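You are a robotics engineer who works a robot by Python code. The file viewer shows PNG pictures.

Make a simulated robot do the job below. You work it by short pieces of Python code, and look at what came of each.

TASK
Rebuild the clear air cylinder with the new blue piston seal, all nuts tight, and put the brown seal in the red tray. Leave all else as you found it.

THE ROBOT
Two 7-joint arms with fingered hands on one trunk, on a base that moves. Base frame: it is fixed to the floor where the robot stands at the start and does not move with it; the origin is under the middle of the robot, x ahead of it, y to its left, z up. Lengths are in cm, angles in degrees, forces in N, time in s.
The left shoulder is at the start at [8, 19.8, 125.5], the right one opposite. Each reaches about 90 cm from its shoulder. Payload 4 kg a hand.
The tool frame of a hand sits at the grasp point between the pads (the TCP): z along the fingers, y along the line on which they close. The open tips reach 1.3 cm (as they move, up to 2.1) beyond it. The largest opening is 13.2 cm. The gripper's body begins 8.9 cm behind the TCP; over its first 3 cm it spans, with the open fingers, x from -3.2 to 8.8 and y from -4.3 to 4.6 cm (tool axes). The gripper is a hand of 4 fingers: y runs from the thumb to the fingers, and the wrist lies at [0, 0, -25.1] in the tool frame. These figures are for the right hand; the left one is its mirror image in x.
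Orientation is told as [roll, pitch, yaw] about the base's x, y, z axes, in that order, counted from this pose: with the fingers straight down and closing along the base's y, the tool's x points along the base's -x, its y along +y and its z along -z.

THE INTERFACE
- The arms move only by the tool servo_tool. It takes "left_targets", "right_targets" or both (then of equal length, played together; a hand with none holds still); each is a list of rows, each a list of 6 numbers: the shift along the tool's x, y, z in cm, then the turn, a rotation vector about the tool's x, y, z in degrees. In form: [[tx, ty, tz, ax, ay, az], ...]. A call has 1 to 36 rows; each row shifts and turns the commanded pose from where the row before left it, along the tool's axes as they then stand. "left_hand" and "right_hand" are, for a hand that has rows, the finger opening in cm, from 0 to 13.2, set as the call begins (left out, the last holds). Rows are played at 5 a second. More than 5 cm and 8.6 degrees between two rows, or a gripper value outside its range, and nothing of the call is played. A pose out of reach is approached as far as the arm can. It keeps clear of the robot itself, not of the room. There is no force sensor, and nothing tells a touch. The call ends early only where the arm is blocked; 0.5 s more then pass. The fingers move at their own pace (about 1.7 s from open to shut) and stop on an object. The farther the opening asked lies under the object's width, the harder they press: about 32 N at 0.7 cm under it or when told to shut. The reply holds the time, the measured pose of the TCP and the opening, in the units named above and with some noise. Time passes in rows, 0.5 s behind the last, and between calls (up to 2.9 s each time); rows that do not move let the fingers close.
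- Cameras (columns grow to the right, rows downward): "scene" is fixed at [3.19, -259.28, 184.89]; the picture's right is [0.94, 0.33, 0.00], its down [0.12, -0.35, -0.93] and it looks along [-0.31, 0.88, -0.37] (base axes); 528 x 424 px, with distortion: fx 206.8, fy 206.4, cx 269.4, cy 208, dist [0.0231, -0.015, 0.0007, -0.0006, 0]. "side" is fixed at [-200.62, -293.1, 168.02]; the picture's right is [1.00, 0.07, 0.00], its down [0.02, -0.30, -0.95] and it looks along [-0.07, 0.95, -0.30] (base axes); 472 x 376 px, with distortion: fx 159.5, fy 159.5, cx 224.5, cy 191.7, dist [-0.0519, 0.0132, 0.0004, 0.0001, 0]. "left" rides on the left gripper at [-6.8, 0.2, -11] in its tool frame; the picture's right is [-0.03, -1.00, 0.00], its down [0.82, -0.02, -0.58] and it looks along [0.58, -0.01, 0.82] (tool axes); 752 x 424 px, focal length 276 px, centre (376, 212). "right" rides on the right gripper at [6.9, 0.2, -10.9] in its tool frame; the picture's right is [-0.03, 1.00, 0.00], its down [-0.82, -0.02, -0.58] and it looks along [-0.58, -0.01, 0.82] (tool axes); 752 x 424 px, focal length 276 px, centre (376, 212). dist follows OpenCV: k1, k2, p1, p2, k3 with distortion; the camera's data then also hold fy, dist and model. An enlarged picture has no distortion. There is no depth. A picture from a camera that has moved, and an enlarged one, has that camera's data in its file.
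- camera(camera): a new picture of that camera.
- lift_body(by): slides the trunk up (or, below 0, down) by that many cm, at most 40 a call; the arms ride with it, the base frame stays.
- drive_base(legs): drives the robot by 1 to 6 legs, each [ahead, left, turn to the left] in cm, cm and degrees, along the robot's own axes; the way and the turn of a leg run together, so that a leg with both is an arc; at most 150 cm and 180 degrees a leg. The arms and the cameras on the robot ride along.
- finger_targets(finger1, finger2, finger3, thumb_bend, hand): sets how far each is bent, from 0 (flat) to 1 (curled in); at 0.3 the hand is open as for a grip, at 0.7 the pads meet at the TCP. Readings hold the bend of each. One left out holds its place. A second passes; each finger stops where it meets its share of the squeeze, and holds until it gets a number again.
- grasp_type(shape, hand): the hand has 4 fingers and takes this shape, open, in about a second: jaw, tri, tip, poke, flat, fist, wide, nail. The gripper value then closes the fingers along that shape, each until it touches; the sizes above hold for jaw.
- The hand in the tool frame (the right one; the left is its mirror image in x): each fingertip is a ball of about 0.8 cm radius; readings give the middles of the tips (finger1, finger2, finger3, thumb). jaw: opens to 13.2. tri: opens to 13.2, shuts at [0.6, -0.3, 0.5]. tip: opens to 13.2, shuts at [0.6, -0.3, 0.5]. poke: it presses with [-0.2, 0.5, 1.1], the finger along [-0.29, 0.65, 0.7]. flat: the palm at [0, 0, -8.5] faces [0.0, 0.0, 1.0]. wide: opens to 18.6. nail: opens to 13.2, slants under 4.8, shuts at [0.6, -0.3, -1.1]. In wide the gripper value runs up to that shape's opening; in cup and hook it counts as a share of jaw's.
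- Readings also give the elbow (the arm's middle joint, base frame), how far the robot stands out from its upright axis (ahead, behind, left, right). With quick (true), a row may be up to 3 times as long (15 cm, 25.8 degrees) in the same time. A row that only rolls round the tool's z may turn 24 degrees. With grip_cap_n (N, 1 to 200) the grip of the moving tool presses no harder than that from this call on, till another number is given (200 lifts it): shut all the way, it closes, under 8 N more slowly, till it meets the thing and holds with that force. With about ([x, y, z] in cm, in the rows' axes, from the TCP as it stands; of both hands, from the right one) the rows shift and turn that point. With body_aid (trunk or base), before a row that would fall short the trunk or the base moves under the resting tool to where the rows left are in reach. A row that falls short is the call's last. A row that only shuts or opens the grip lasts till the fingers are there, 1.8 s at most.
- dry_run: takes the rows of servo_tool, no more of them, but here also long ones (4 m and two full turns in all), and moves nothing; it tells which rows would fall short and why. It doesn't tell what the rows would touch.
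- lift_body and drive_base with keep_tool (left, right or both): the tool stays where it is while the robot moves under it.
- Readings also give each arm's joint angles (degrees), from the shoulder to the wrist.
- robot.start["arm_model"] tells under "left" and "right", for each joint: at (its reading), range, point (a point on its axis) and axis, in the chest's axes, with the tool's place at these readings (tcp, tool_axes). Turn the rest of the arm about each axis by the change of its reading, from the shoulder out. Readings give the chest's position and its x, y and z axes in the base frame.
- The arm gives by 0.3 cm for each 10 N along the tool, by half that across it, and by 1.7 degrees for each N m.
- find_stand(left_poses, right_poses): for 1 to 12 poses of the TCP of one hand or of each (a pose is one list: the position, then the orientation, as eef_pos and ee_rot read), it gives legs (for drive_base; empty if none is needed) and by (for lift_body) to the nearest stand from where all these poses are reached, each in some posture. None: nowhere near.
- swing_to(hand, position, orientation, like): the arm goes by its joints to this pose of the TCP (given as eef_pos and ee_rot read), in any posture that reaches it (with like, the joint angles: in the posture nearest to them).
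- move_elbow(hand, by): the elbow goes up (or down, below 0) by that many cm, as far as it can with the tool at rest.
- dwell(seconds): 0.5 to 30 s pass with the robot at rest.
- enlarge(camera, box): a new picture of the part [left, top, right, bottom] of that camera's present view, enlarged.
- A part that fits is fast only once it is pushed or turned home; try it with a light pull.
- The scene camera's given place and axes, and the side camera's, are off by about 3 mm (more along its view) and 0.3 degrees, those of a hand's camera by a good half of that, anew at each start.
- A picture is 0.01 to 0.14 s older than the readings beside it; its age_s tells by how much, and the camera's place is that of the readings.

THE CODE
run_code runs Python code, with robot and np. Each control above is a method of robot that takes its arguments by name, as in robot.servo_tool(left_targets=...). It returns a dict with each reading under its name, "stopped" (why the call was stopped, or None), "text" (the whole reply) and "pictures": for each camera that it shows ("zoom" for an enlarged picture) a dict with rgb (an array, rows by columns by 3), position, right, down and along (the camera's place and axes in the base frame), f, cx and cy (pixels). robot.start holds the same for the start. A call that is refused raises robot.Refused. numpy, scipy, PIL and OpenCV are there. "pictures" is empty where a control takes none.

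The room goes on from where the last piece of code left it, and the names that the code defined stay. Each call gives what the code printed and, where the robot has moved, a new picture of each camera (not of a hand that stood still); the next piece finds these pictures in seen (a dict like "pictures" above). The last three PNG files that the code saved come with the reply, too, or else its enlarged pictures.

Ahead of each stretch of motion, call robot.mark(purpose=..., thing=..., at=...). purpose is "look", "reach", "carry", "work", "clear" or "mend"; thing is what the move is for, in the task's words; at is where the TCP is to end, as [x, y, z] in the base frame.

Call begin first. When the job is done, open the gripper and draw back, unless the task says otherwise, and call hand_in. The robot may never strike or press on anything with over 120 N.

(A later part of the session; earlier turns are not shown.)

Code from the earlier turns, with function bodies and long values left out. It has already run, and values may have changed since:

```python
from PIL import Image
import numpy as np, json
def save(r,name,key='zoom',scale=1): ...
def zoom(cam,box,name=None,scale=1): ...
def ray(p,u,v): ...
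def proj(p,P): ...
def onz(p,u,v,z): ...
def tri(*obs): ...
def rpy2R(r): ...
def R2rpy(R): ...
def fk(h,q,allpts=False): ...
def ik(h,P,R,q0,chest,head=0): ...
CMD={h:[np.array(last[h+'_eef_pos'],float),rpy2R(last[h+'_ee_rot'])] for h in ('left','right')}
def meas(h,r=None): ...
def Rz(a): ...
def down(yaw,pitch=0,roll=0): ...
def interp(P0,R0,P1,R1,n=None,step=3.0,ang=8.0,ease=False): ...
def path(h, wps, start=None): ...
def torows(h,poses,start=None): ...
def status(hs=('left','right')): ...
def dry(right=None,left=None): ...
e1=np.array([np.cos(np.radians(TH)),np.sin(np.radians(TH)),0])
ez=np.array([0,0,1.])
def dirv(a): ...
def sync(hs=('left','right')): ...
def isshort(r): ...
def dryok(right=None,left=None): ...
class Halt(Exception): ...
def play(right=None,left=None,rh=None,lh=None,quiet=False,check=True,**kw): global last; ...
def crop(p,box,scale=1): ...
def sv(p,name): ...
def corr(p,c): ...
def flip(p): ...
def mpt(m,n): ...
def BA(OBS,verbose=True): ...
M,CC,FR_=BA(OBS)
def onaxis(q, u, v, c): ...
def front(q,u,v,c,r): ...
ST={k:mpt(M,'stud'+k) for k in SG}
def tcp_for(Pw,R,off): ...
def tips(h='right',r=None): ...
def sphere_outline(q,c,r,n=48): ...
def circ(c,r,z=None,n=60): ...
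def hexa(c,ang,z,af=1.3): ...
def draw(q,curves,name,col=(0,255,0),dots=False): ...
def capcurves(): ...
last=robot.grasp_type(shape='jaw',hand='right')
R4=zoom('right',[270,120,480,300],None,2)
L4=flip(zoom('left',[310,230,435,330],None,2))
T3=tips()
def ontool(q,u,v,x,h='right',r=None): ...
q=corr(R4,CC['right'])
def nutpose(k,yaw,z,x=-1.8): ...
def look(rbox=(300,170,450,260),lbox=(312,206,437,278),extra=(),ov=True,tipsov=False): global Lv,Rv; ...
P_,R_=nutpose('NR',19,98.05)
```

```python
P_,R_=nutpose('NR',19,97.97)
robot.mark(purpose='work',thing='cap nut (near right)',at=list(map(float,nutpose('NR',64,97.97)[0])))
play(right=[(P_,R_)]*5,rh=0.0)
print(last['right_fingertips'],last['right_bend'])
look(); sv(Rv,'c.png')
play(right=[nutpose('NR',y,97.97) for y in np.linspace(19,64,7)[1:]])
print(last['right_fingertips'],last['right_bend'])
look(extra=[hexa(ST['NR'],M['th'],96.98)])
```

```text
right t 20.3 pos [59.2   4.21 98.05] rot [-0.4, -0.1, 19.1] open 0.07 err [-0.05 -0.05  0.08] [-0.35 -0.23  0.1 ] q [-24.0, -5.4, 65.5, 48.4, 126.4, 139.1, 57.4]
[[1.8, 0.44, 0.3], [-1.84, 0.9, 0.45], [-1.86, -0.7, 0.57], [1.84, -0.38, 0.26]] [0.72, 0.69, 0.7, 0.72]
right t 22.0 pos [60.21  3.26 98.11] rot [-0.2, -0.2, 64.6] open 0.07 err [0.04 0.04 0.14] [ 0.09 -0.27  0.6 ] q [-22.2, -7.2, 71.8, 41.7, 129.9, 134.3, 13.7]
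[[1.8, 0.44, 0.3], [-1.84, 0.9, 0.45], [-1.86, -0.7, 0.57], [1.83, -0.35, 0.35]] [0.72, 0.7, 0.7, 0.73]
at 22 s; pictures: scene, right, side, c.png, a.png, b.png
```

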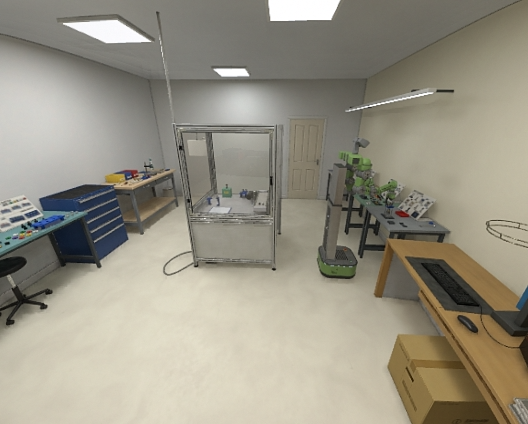

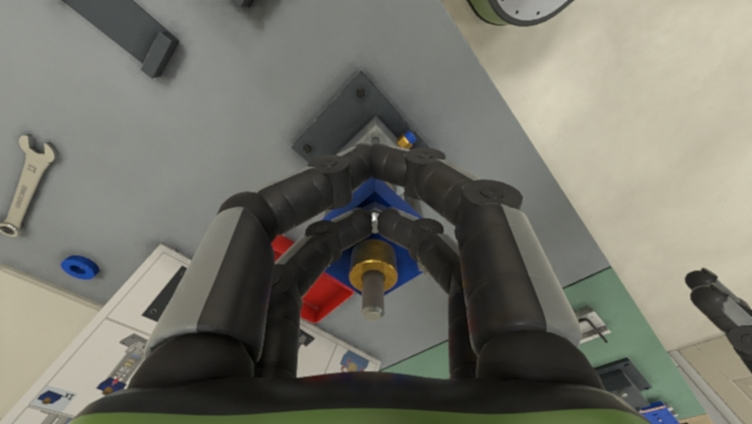

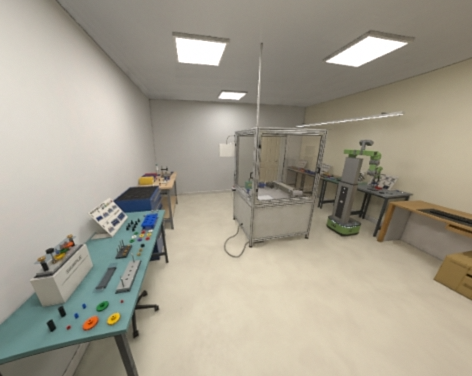

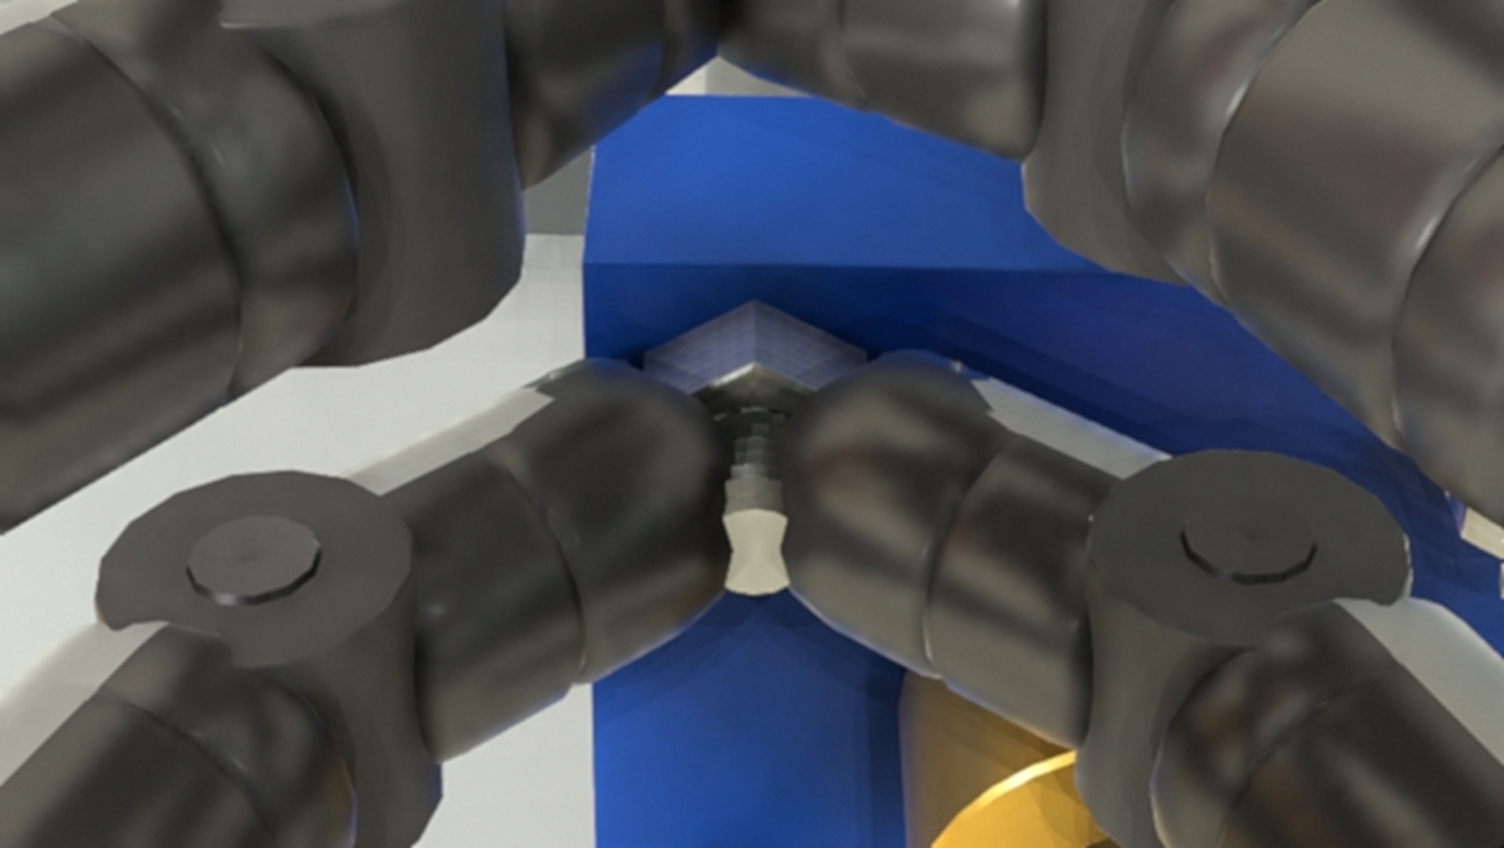

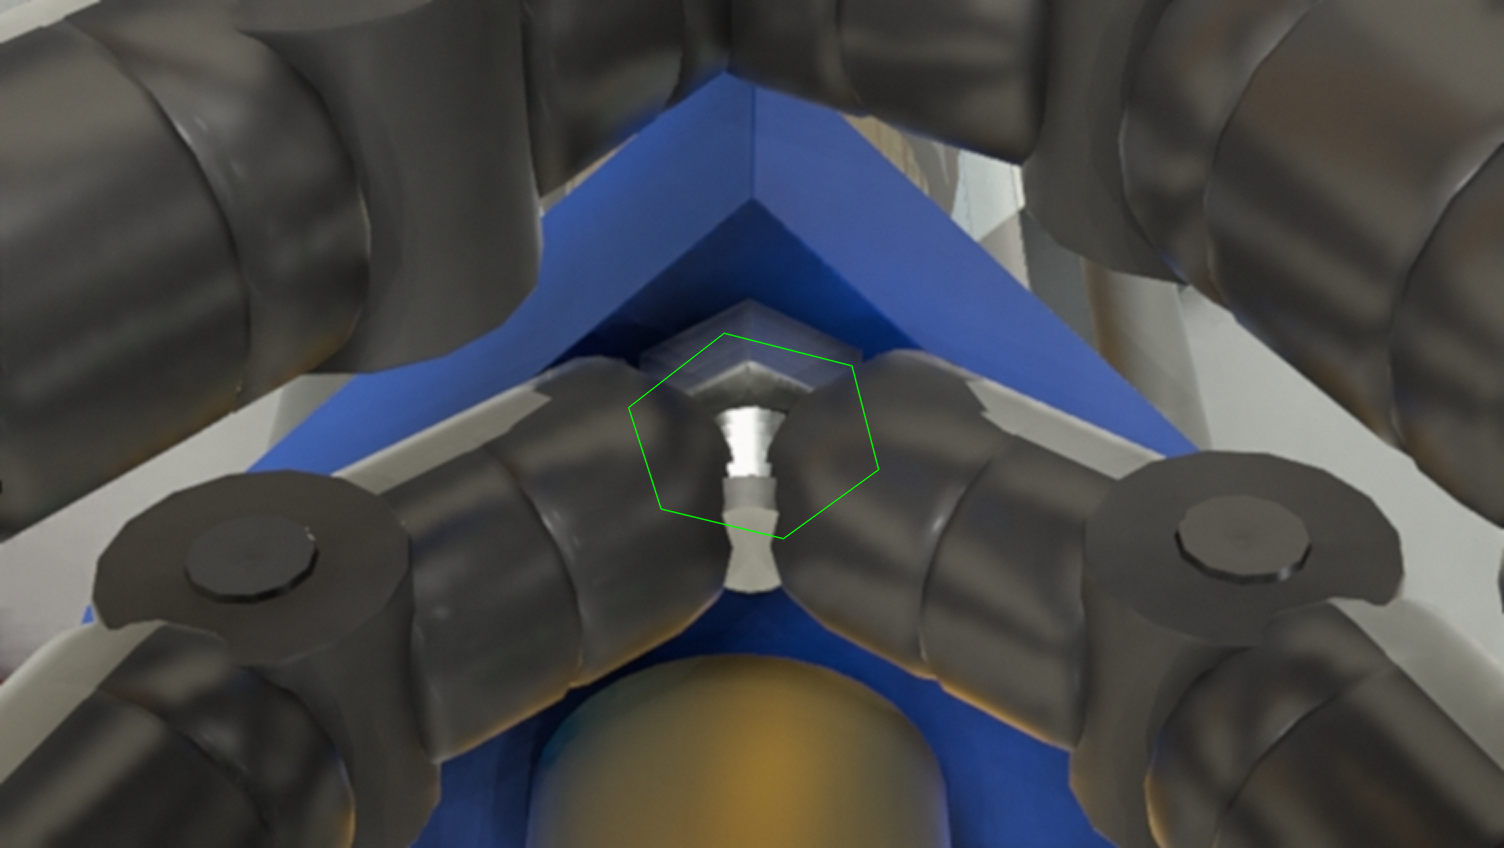

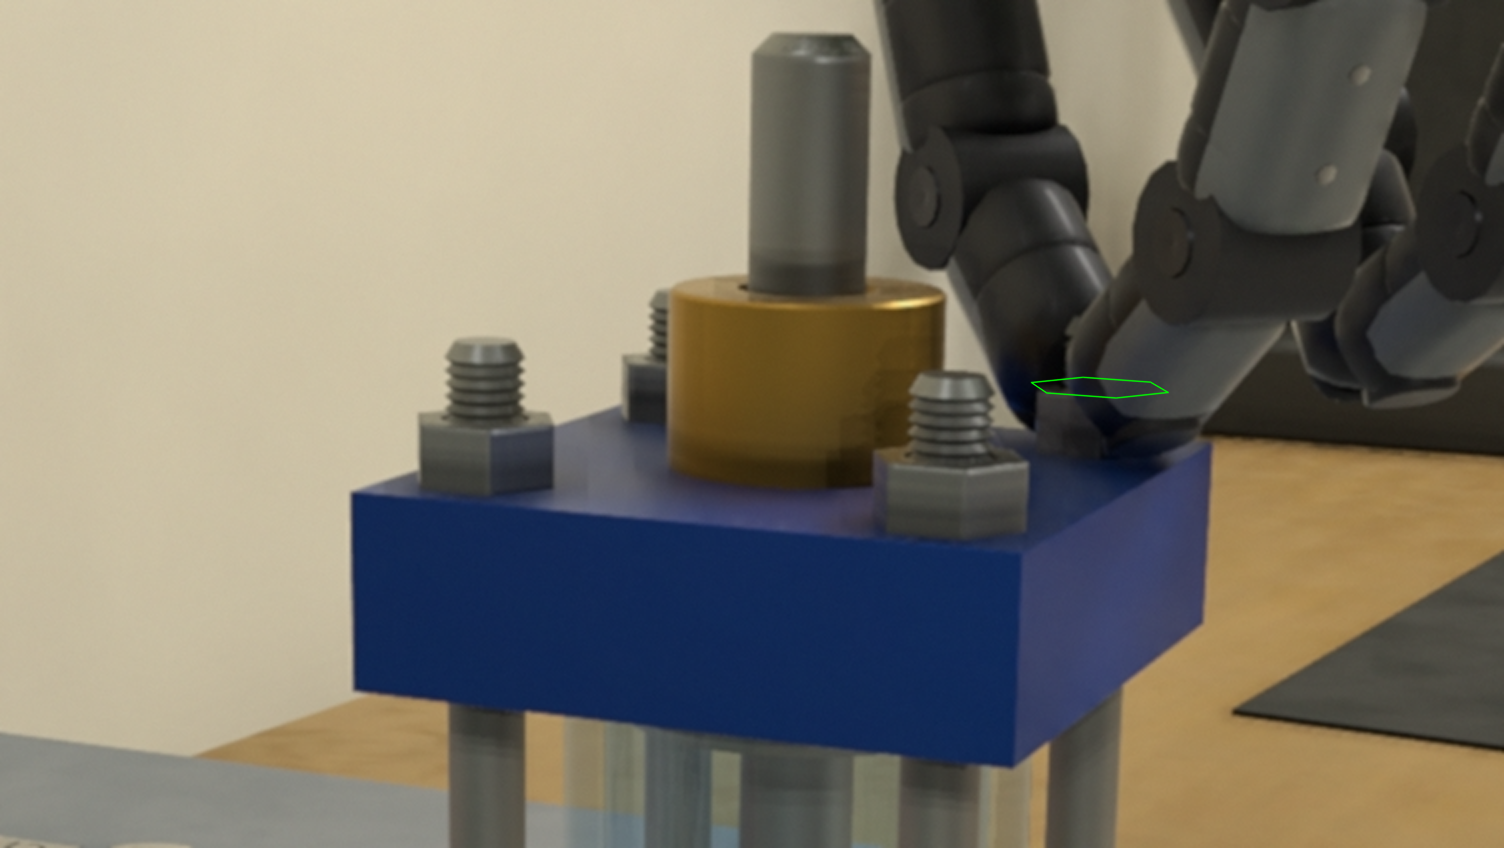

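```python
play(right=[nutpose('NR',y,97.97) for y in np.linspace(64,103,6)[1:]])
print(last['right_fingertips'])
look(); sv(Rv,'c.png')
play(right=[nutpose('NR',103,97.97)]*2+[nutpose('NR',y,98.02) for y in np.linspace(103,19,6)[1:]],rh=1.9,quick=True)
print(last['right_fingertips'])
look(extra=[hexa(ST['NR'],M['th']+84,96.98)])
```

```text
right t 23.5 pos [61.46  3.08 98.11] rot [-0.5, -0.2, 103.3] open 0.07 err [ 0.1  -0.01  0.14] [ 0.31 -0.44  0.3 ] q [-21.1, -6.5, 76.8, 32.8, 134.1, 128.3, -22.1]
[[1.8, 0.44, 0.3], [-1.84, 0.9, 0.45], [-1.86, -0.7, 0.57], [1.83, -0.35, 0.35]]
right t 26.1 pos [59.1   4.34 97.97] rot [0.0, -0.3, 19.2] open 1.75 err [-0.15  0.08 -0.05] [ 0.1  -0.28  0.2 ] q [-24.0, -5.1, 64.0, 50.3, 126.1, 139.8, 57.0]
[[1.84, 1.66, 0.54], [-1.78, 1.66, 0.52], [-1.81, -1.76, 0.58], [1.79, -1.59, 0.59]]
at 26 s; pictures: scene, right, side, c.png, a.png, b.png
```

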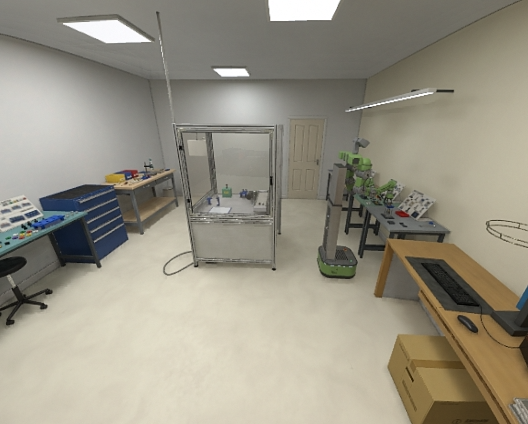

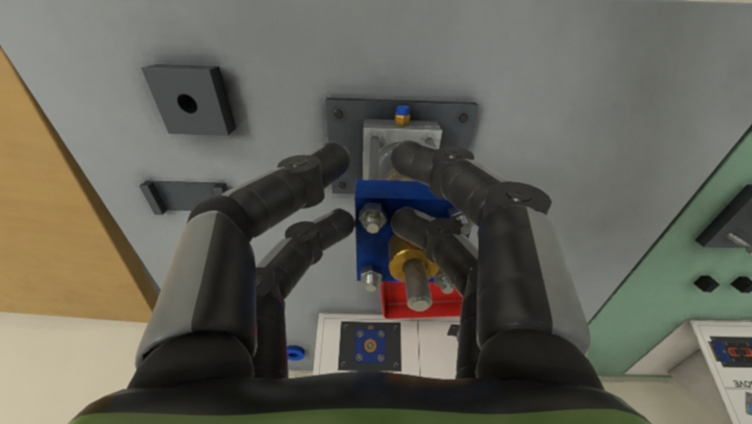

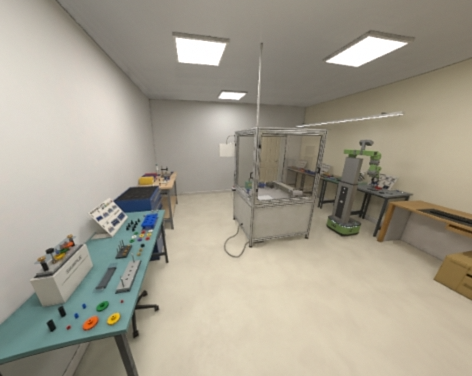

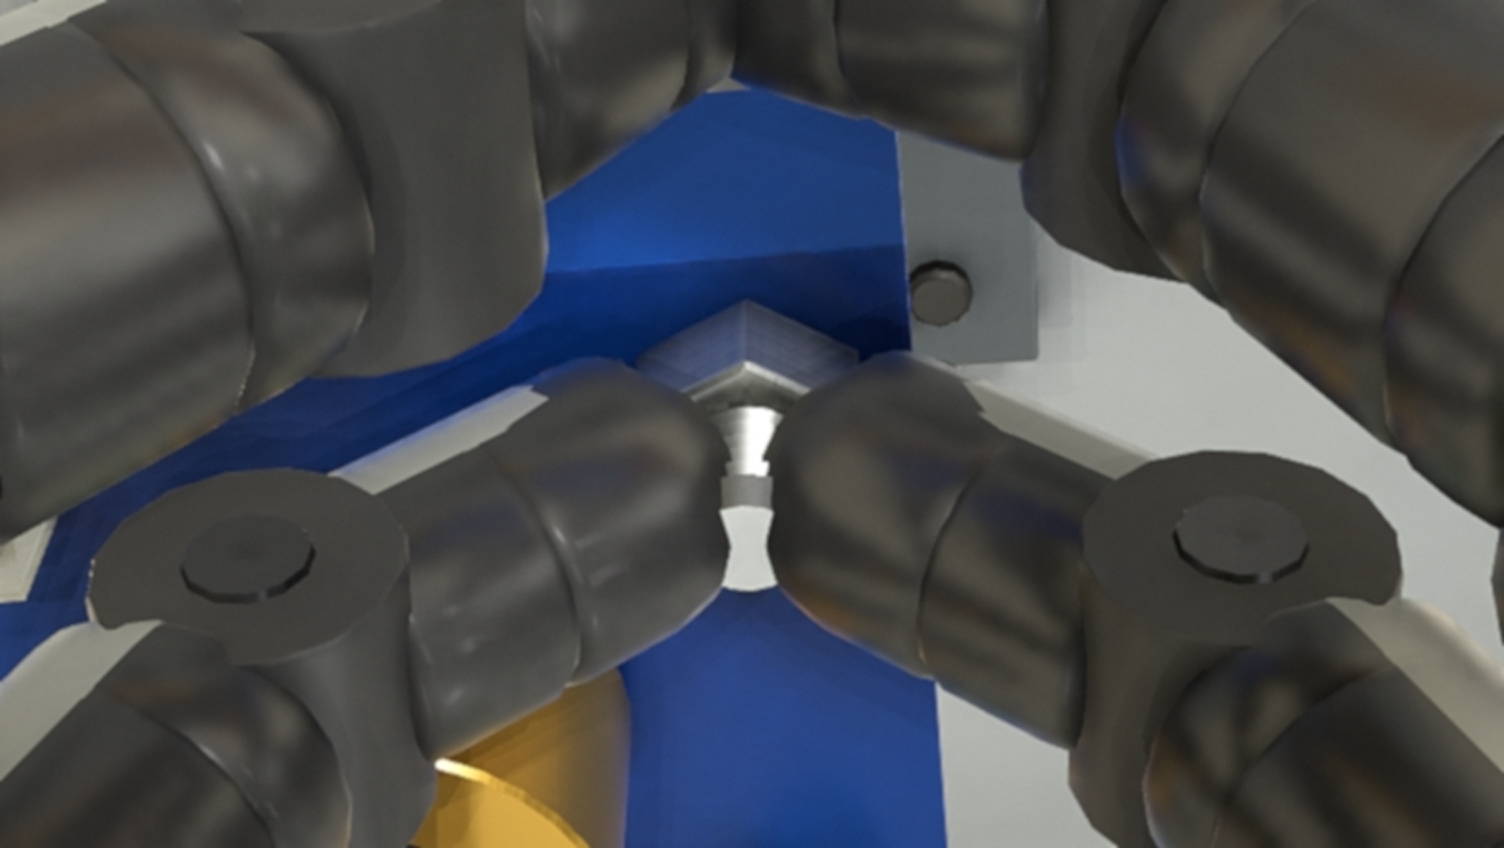

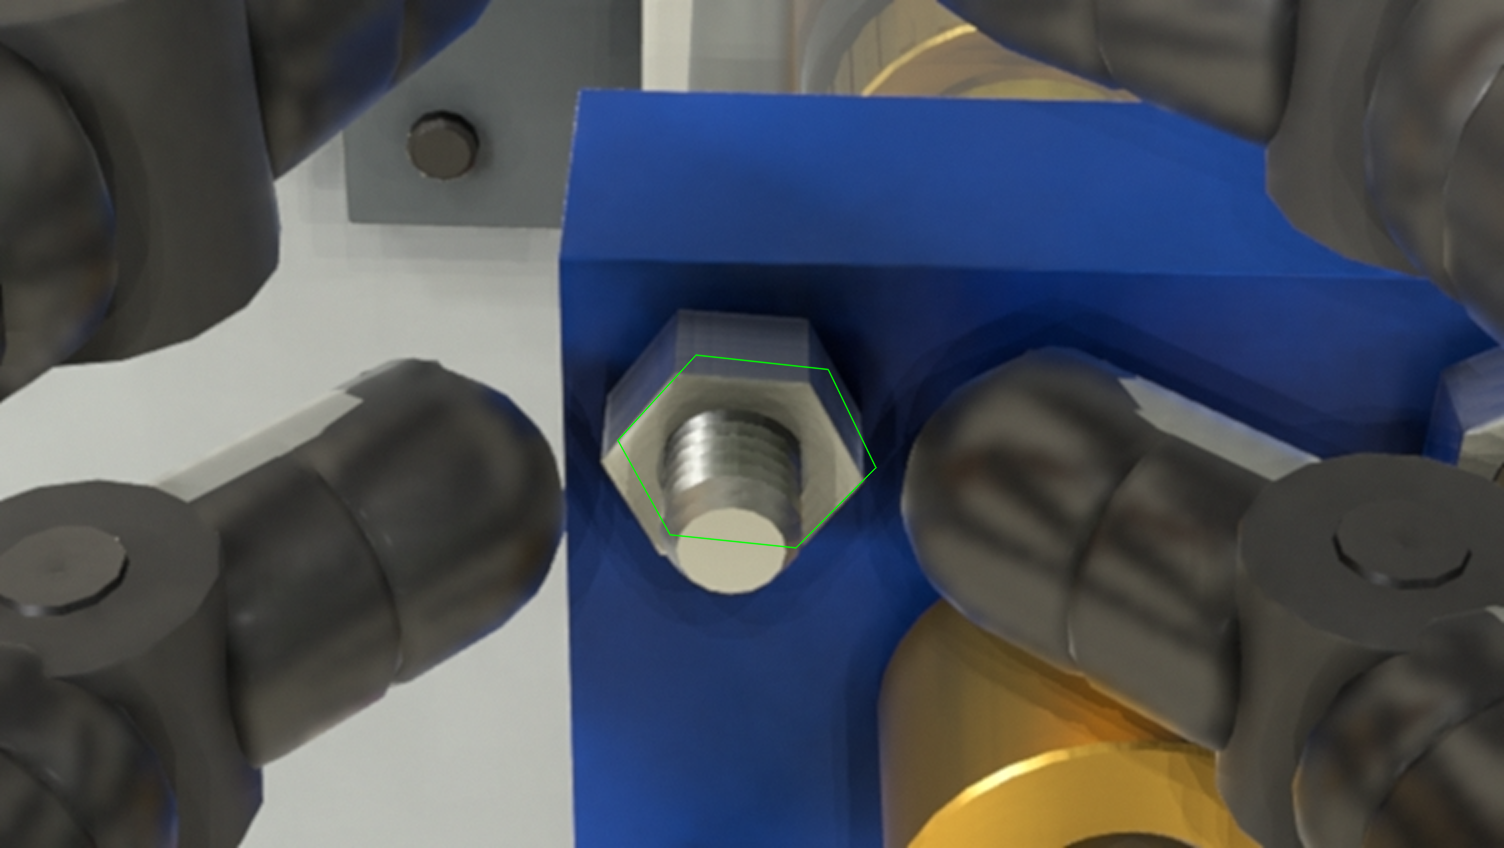

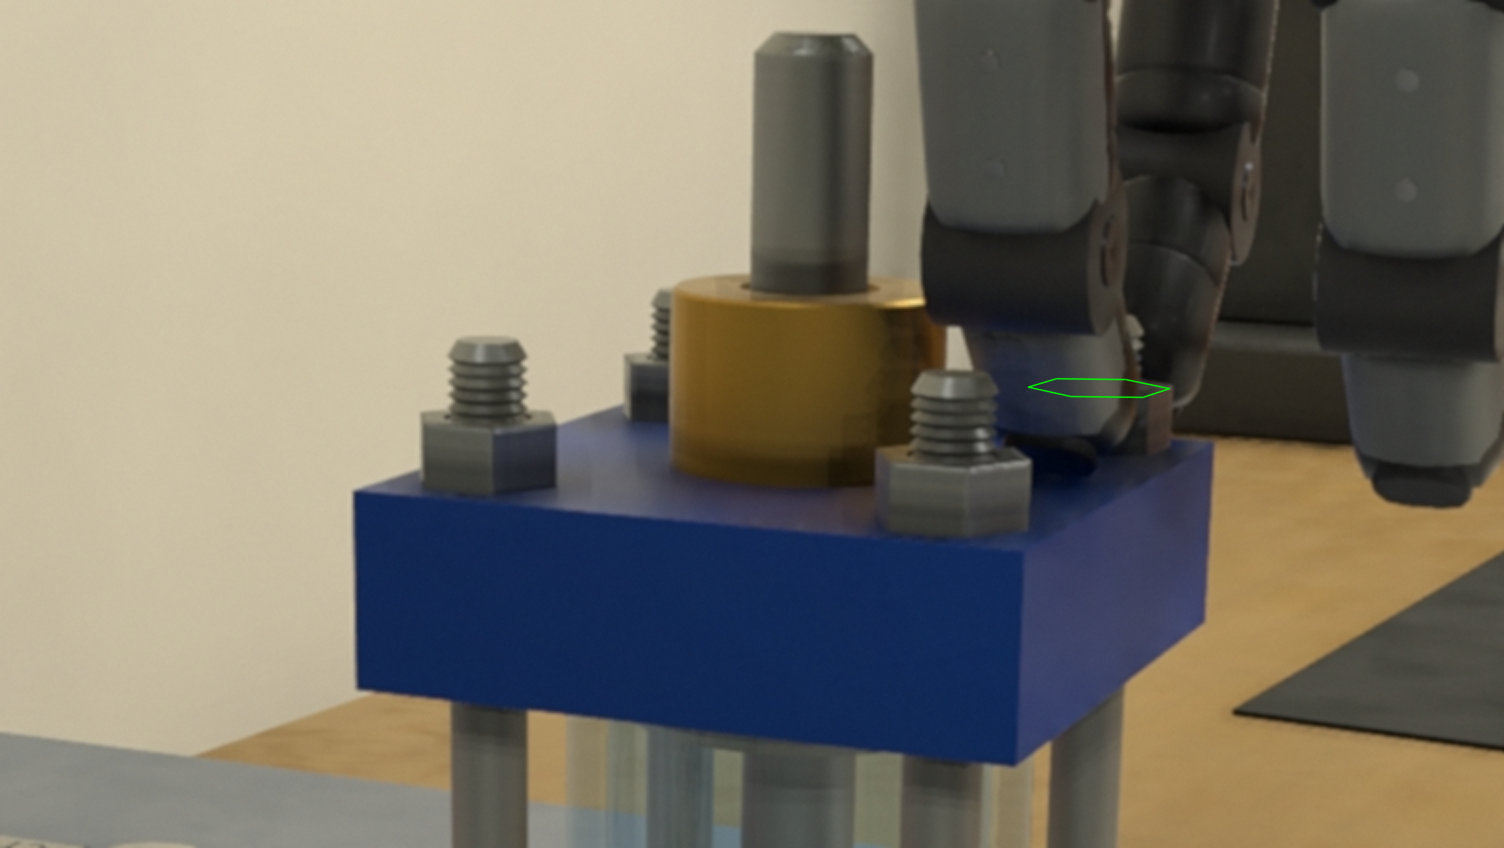

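```python
def zoomat(cam,P,half,scale=1,flp=False):
    p=robot.camera(camera=cam)['pictures'][cam]
    q=corr(p,CC[cam]); u,v=proj(q,P)[0]
    w=max(half,63); h=w*424/752
    l=int(np.clip(u-w,0,752-2*w)); t=int(np.clip(v-h,0,424-2*h))
    z=zoom(cam,[l,t,l+int(2*w),t+int(2*h)],None,scale)
    if flp: z=flip(z)
    return corr(z,CC[cam])
def patch(q,P,w=150,h=150,s=1):
    u,v=proj(q,P)[0]; H,W=q['rgb'].shape[:2]
    l=int(np.clip(u-w/2,0,W-w)); t=int(np.clip(v-h/2,0,H-h))
    return crop(q,[l,t,l+w,t+h],s)
def sheet(ims,name,cols=6):
    ims=[i['rgb'] if isinstance(i,dict) else i for i in ims]
    h=max(i.shape[0] for i in ims); w=max(i.shape[1] for i in ims); rows=(len(ims)+cols-1)//cols
    S=np.zeros((rows*h,min(cols,len(ims))*w,3),np.uint8)
    for n,i in enumerate(ims): S[n//cols*h:n//cols*h+i.shape[0],n%cols*w:n%cols*w+i.shape[1]]=i
    Image.fromarray(S).save(name)
def nutshots(k,z=97.2):
    P=np.r_[ST[k][:2],z]
    return patch(zoomat('right',P,63),P,200,200,1.5),patch(zoomat('left',P,63,flp=True),P,150,150,2)
YC={'NR':61.3,'NL':-28.7,'FR':151.3,'FL':-118.7}
def stroke(k,y0,y1,z0,z1,x=-1.8,op=1.9,back=True,nclose=3,nturn=5,shots=None,zb=None):
    play(right=[nutpose(k,y0,z0+0.01*(nclose-1-i),x) for i in range(nclose)]+[nutpose(k,y,z,x) for y,z in zip(np.linspace(y0,y1,nturn+1)[1:],np.linspace(z0,z1,nturn+1)[1:])],rh=0.0,quick=True,quiet=True,check=False)
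    f=np.array(last['right_fingertips']); info=(last['t'],round(meas('right')[0][2],2),f[1,1],f[2,1])
    if shots is not None: shots.append(nutshots(k))
    if back:
        zb=z1 if zb is None else zb
        play(right=[nutpose(k,y1,z1+0.01*i,x) for i in (1,2)]+[nutpose(k,y,zb+0.03,x) for y in np.linspace(y1,y0,5)[1:]],rh=op,quick=True,quiet=True,check=False)
        if shots is not None: shots.append(nutshots(k))
    return info
robot.mark(purpose='work',thing='cap nut (near right)',at=list(map(float,nutpose('NR',13,98.1)[0])))
sh=[]; z=98.0
for i in range(3):
    print(stroke('NR',13,110,z,z+0.04,shots=sh)); z+=0.04
sheet([s[0] for s in sh]+[s[1] for s in sh],'a.png'); status(['right'])
```

```text
(28.1, np.float64(98.3), np.float64(0.92), np.float64(-0.86))
(33.1, np.float64(98.26), np.float64(1.03), np.float64(-0.78))
(38.1, np.float64(98.33), np.float64(0.74), np.float64(-0.79))
right t 40.4 pos [58.92  4.56 98.18] rot [-0.5, -0.6, 13.1] open 1.89 err [-0.28  0.12  0.03] [-0.35 -0.7   0.1 ] q [-24.5, -5.1, 64.7, 49.7, 125.4, 140.1, 63.2]
at 40 s; pictures: scene, right, side, a.png
```

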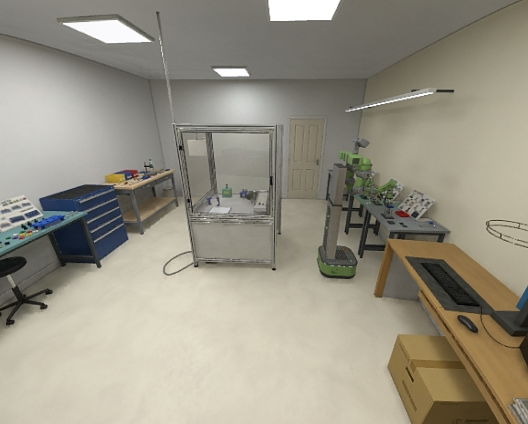

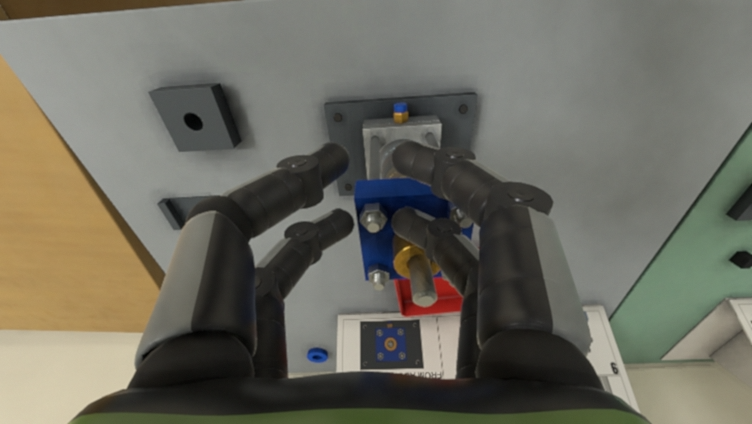

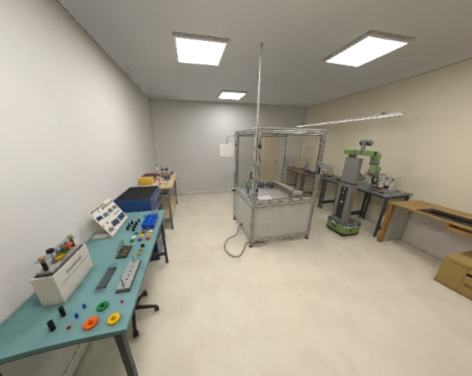

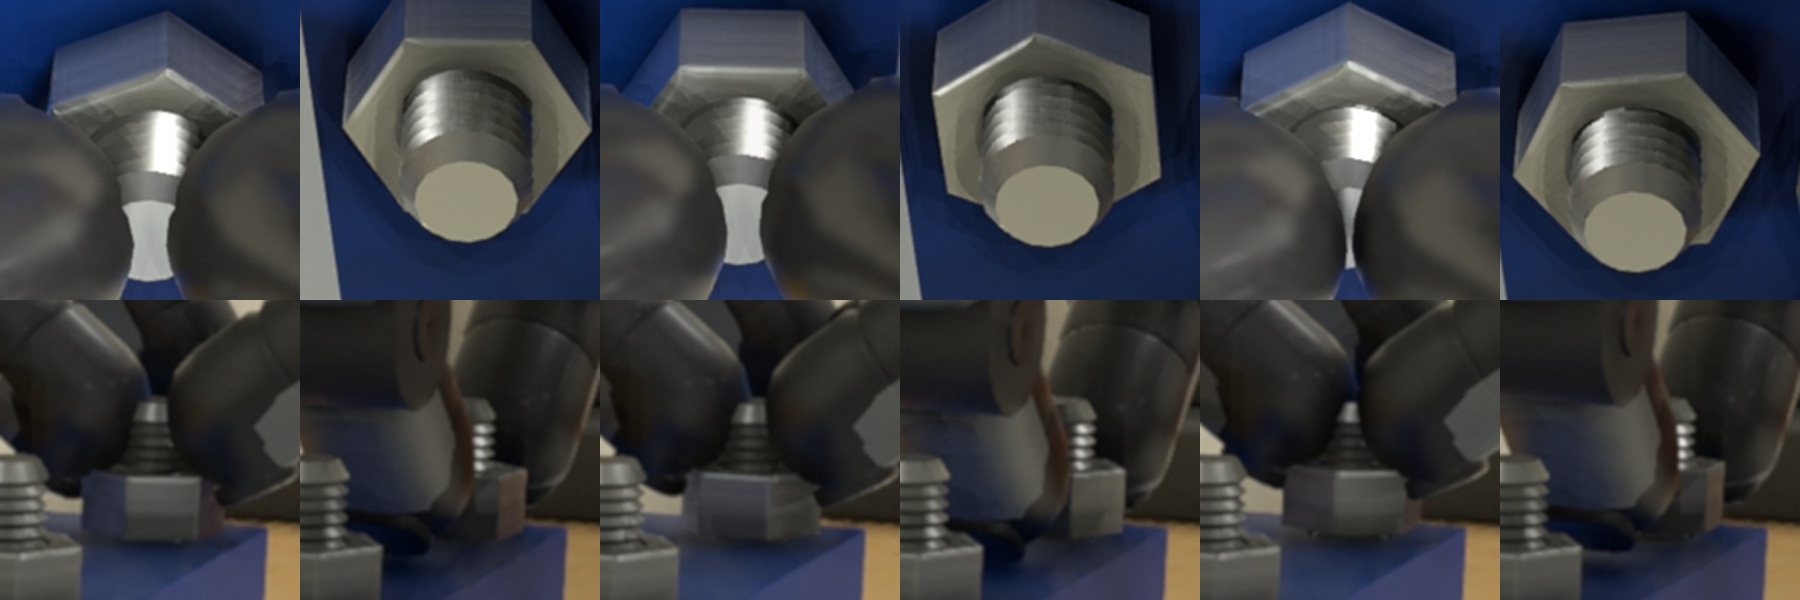

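```python
def stroke(k,y0,y1,z0,z1,x=-1.8,op=1.9,back=True,nclose=2,nturn=5,shots=None,zb=None,cap=10):
    t0=last['t']
    play(right=[nutpose(k,y0,z0+0.03*(nclose-1-i),x) for i in range(nclose)]+[nutpose(k,y,z,x) for y,z in zip(np.linspace(y0,y1,nturn+1)[1:],np.linspace(z0,z1,nturn+1)[1:])],rh=0.0,quick=True,quiet=True,check=False,grip_cap_n=cap)
    f=np.array(last['right_fingertips']); t1=last['t']; e=meas('right')[0]-CMD['right'][0]
    if shots is not None: shots.append(nutshots(k))
    if back:
        zb=z1 if zb is None else zb
        play(right=[nutpose(k,y1,z1+0.06,x)]+[nutpose(k,y,zb+0.06,x) for y in np.linspace(y1,y0,6)[1:]],rh=op,quick=True,quiet=True,check=False)
        if shots is not None: shots.append(nutshots(k))
    print('dt %.1f %.1f'%(t1-t0,last['t']-t1),'err',e,'tips',f[1,1],f[2,1],'err back',meas('right')[0]-CMD['right'][0])
sh=[]
for i in range(3): stroke('NR',14,109,97.95,97.95,shots=sh)
sheet([s[0] for s in sh]+[s[1] for s in sh],'a.png'); status(['right']); print(last['robot x, y, heading'],last['chest position'])
```

```text
dt 1.8 2.3 err [ 0.88 -1.19 -0.01] tips 0.39 -1.12 err back [-1.46 -0.07  0.01]
dt 2.5 2.3 err [-0.26  0.13  0.33] tips 1.68 0.75 err back [-0.16  0.13 -0.02]
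dt 2.7 2.5 err [0.03 0.09 0.33] tips 0.93 -0.75 err back [-1.58 -0.11 -0.08]
right t 54.5 pos [57.63  4.3  97.93] rot [0.1, 0.9, 15.0] open 1.92 err [-1.58 -0.11 -0.08] [-0.13  0.9   1.  ] q [-24.5, -4.9, 62.5, 51.3, 125.4, 141.7, 60.6]
[11.46, -7.92, 16.1] [10.89, -7.76, 139.12]
at 54 s; pictures: scene, right, left, side, a.png
```

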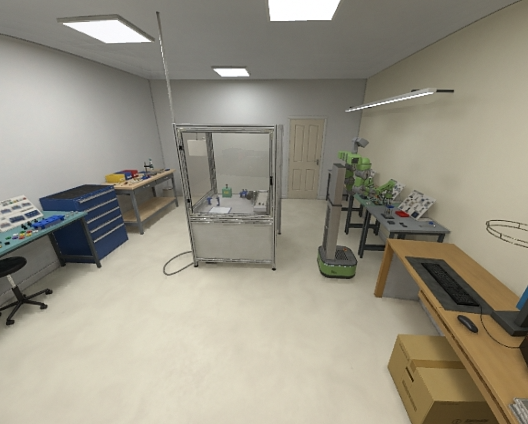

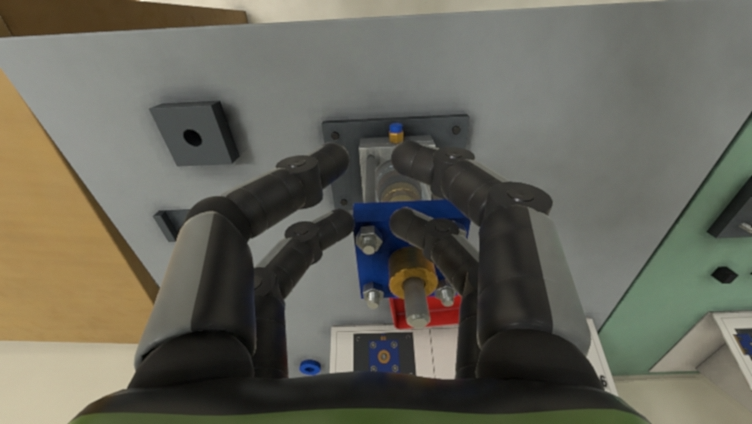

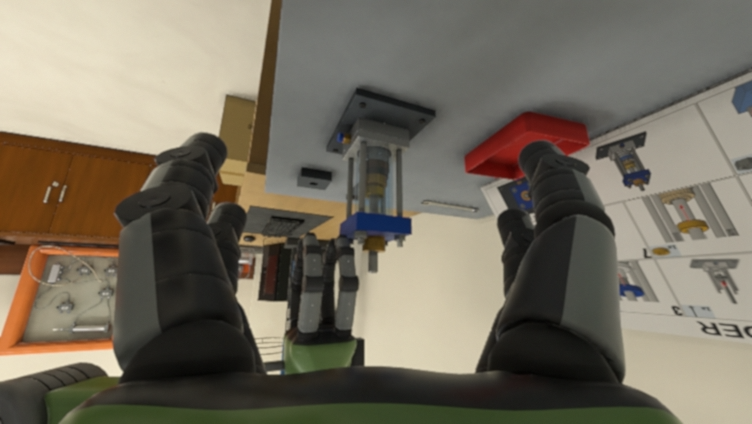

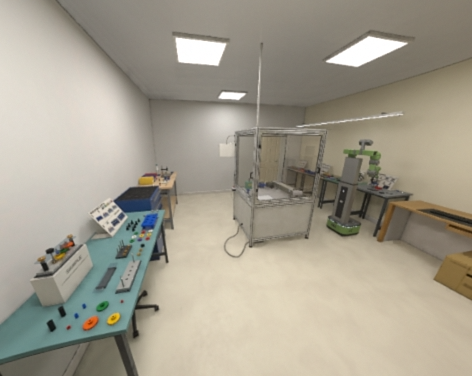

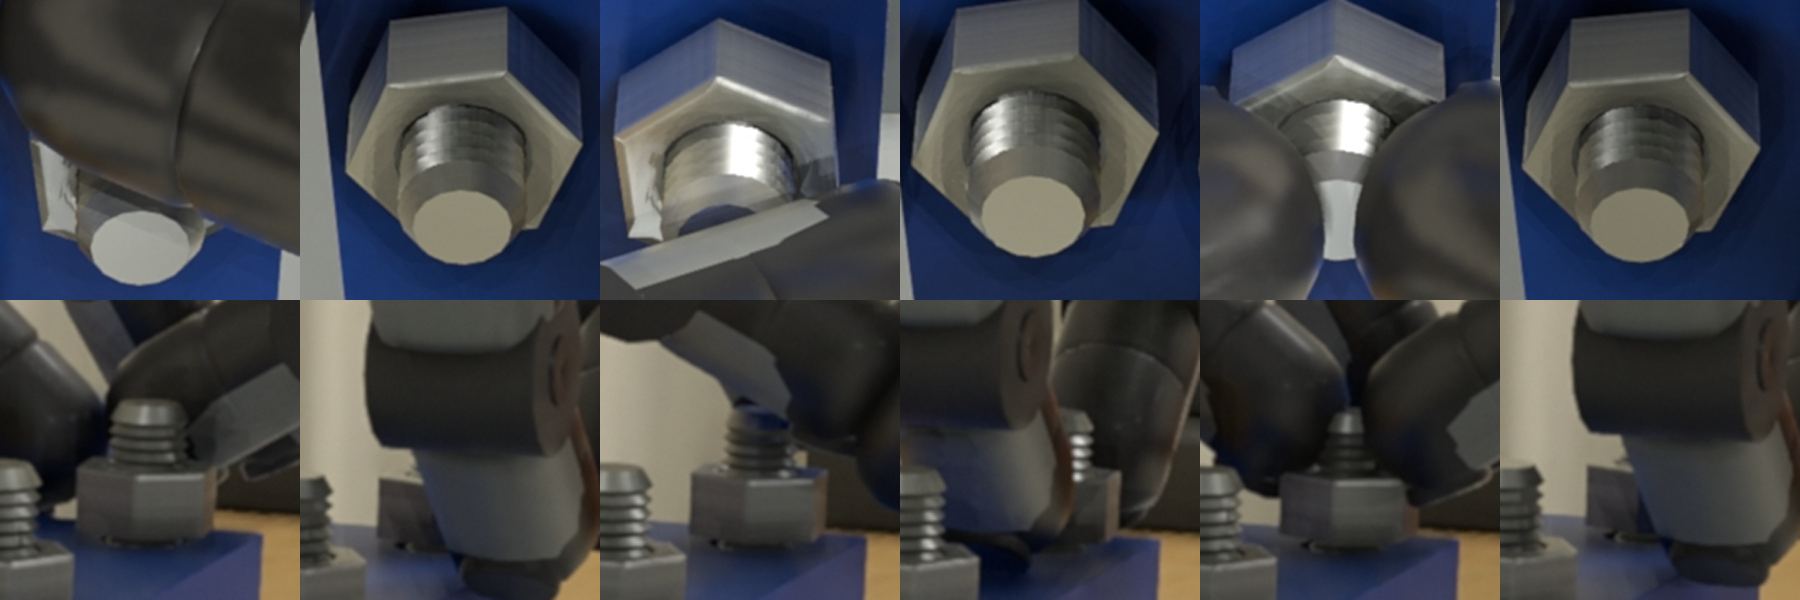

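```python
print(last['text'])
last=robot.dwell(seconds=0.8); status(); print(last['robot x, y, heading'],last['chest position'])
```

```text
t: 54.5
left_eef_pos: [49.66, 24.05, 98.18]
left_ee_rot: [-0.3, 39.8, 127.9]
left_opening: 13.2
left_shape: jaw
left_bend: [0.3, 0.3, 0.3, 0.3]
left_fingertips: [[-1.74, 7.37, 0.46], [1.74, 7.42, 0.55], [1.84, -7.42, 0.49], [-1.82, -7.33, 0.55]]
left_joint angles: [25.5, -2.6, 15.6, 103.9, 163.8, 147.6, -44.5]
left_elbow: [18.28, 17.64, 107.02]
right_eef_pos: [57.63, 4.3, 97.93]
right_ee_rot: [0.1, 0.9, 15.0]
right_opening: 1.92
right_shape: jaw
right_bend: [0.65, 0.65, 0.64, 0.64]
right_fingertips: [[1.71, 1.71, 0.53], [-1.85, 1.73, 0.49], [-1.86, -1.78, 0.51], [1.81, -1.69, 0.5]]
right_joint angles: [-24.5, -4.9, 62.5, 51.3, 125.4, 141.7, 60.6]
right_elbow: [35.78, -15.01, 116.19]
right joints allow a turn about the tool's z of: [130.0, -250.0]
trunk travel left (down, up): [-80.1, 3.9]
robot x, y, heading: [11.46, -7.92, 16.1]
stands out: [54.4, 27.5, 41.3, 28.6]
chest position: [10.89, -7.76, 139.12]
chest axes: [[0.9611, 0.2763, 0.0034], [-0.2763, 0.9611, -0.0012], [-0.0036, 0.0002, 1.0]]
left t 55.3 pos [49.68 24.02 98.19] rot [-0.3, 39.8, 127.9] open 13.2 err [-0.4  -0.13  0.19] [ 0.3  -0.06  0.09] q [25.5, -2.6, 15.6, 103.9, 163.8, 147.6, -44.5]
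right t 55.3 pos [57.64  4.28 97.95] rot [0.1, 0.9, 15.0] open 1.92 err [-1.57 -0.13 -0.06] [-0.13  0.9   1.  ] q [-24.5, -4.9, 62.5, 51.2, 125.5, 141.7, 60.5]
[11.49, -7.92, 16.1] [10.9, -7.78, 139.12]
at 55 s; pictures: scene, side
```

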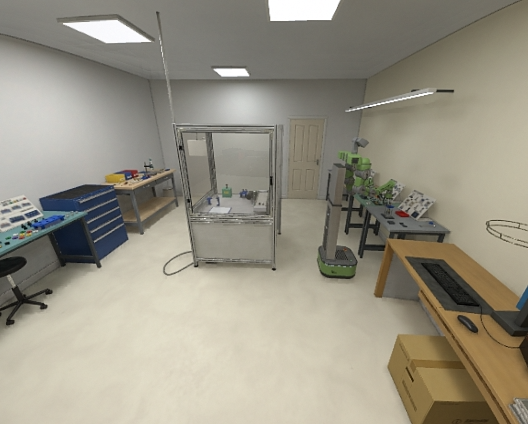

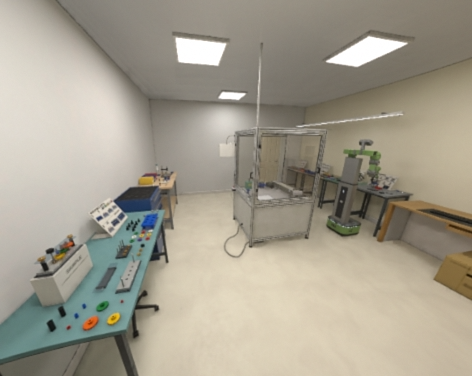

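```python
look(rbox=(310,180,450,270),lbox=(280,200,405,272),tipsov=True)
```

```text
at 55 s; pictures: a.png, b.png
```

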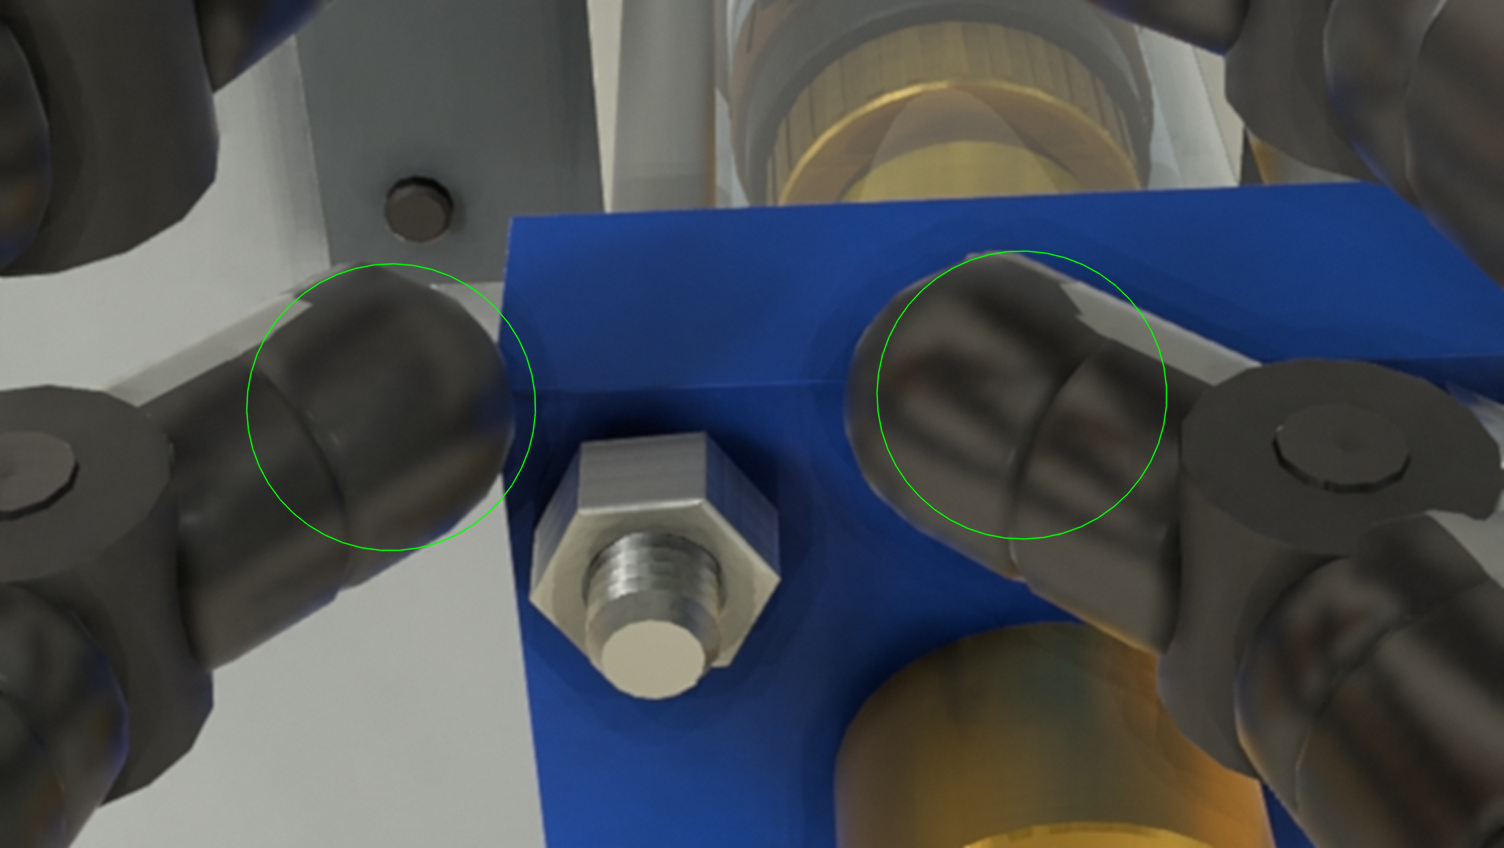

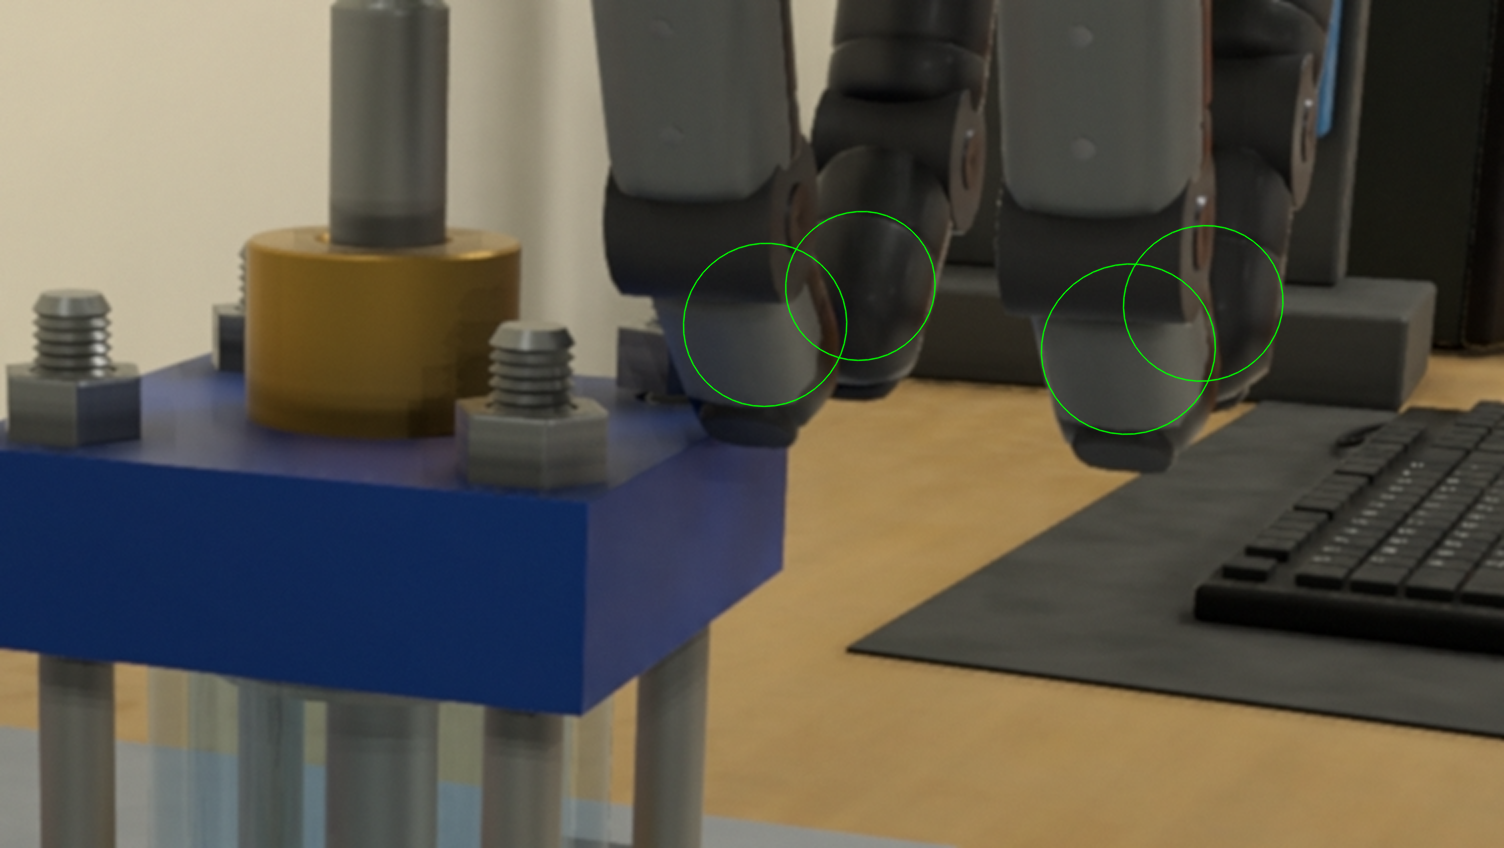

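```python
Pm,Rm=meas('right')
P_,R_=nutpose('NR',18,98.3)
robot.mark(purpose='mend',thing='cap nut (near right)',at=list(map(float,P_)))
P1=Pm+0.35*e1; R1_=CMD['right'][1]
play(right=[(CMD['right'][0]*0.5+P1*0.5,R1_),(P1-0.3*e1,R1_),(P1-0.35*e1+0.5*ez,R1_),(P1-0.3*e1+0.6*ez,R1_),(P_+0.15*ez,R_),(P_,R_)],grip_cap_n=10)
status(); print(last['robot x, y, heading'],last['chest position'])
look(rbox=(310,180,450,270),lbox=(312,206,437,278),extra=capcurves())
```

```text
right t 56.9 pos [59.22  4.25 98.31] rot [-0.3, 0.0, 18.0] open 1.92 err [-0.02 -0.04  0.01] [-0.29 -0.09 -0.  ] q [-24.1, -4.2, 63.0, 50.7, 125.0, 141.0, 57.2]
left t 56.9 pos [50.02 24.15 98.02] rot [0.0, 39.7, 128.1] open 13.2 err [-0.06 -0.    0.02] [0.24 0.18 0.1 ] q [25.6, -2.9, 15.7, 104.1, 163.7, 147.8, -44.6]
right t 56.9 pos [59.22  4.25 98.31] rot [-0.3, 0.0, 18.0] open 1.92 err [-0.02 -0.04  0.01] [-0.29 -0.09 -0.  ] q [-24.1, -4.2, 63.0, 50.7, 125.0, 141.0, 57.2]
[11.49, -7.92, 16.1] [11.74, -7.66, 139.12]
at 57 s; pictures: scene, right, left, side, a.png, b.png
```

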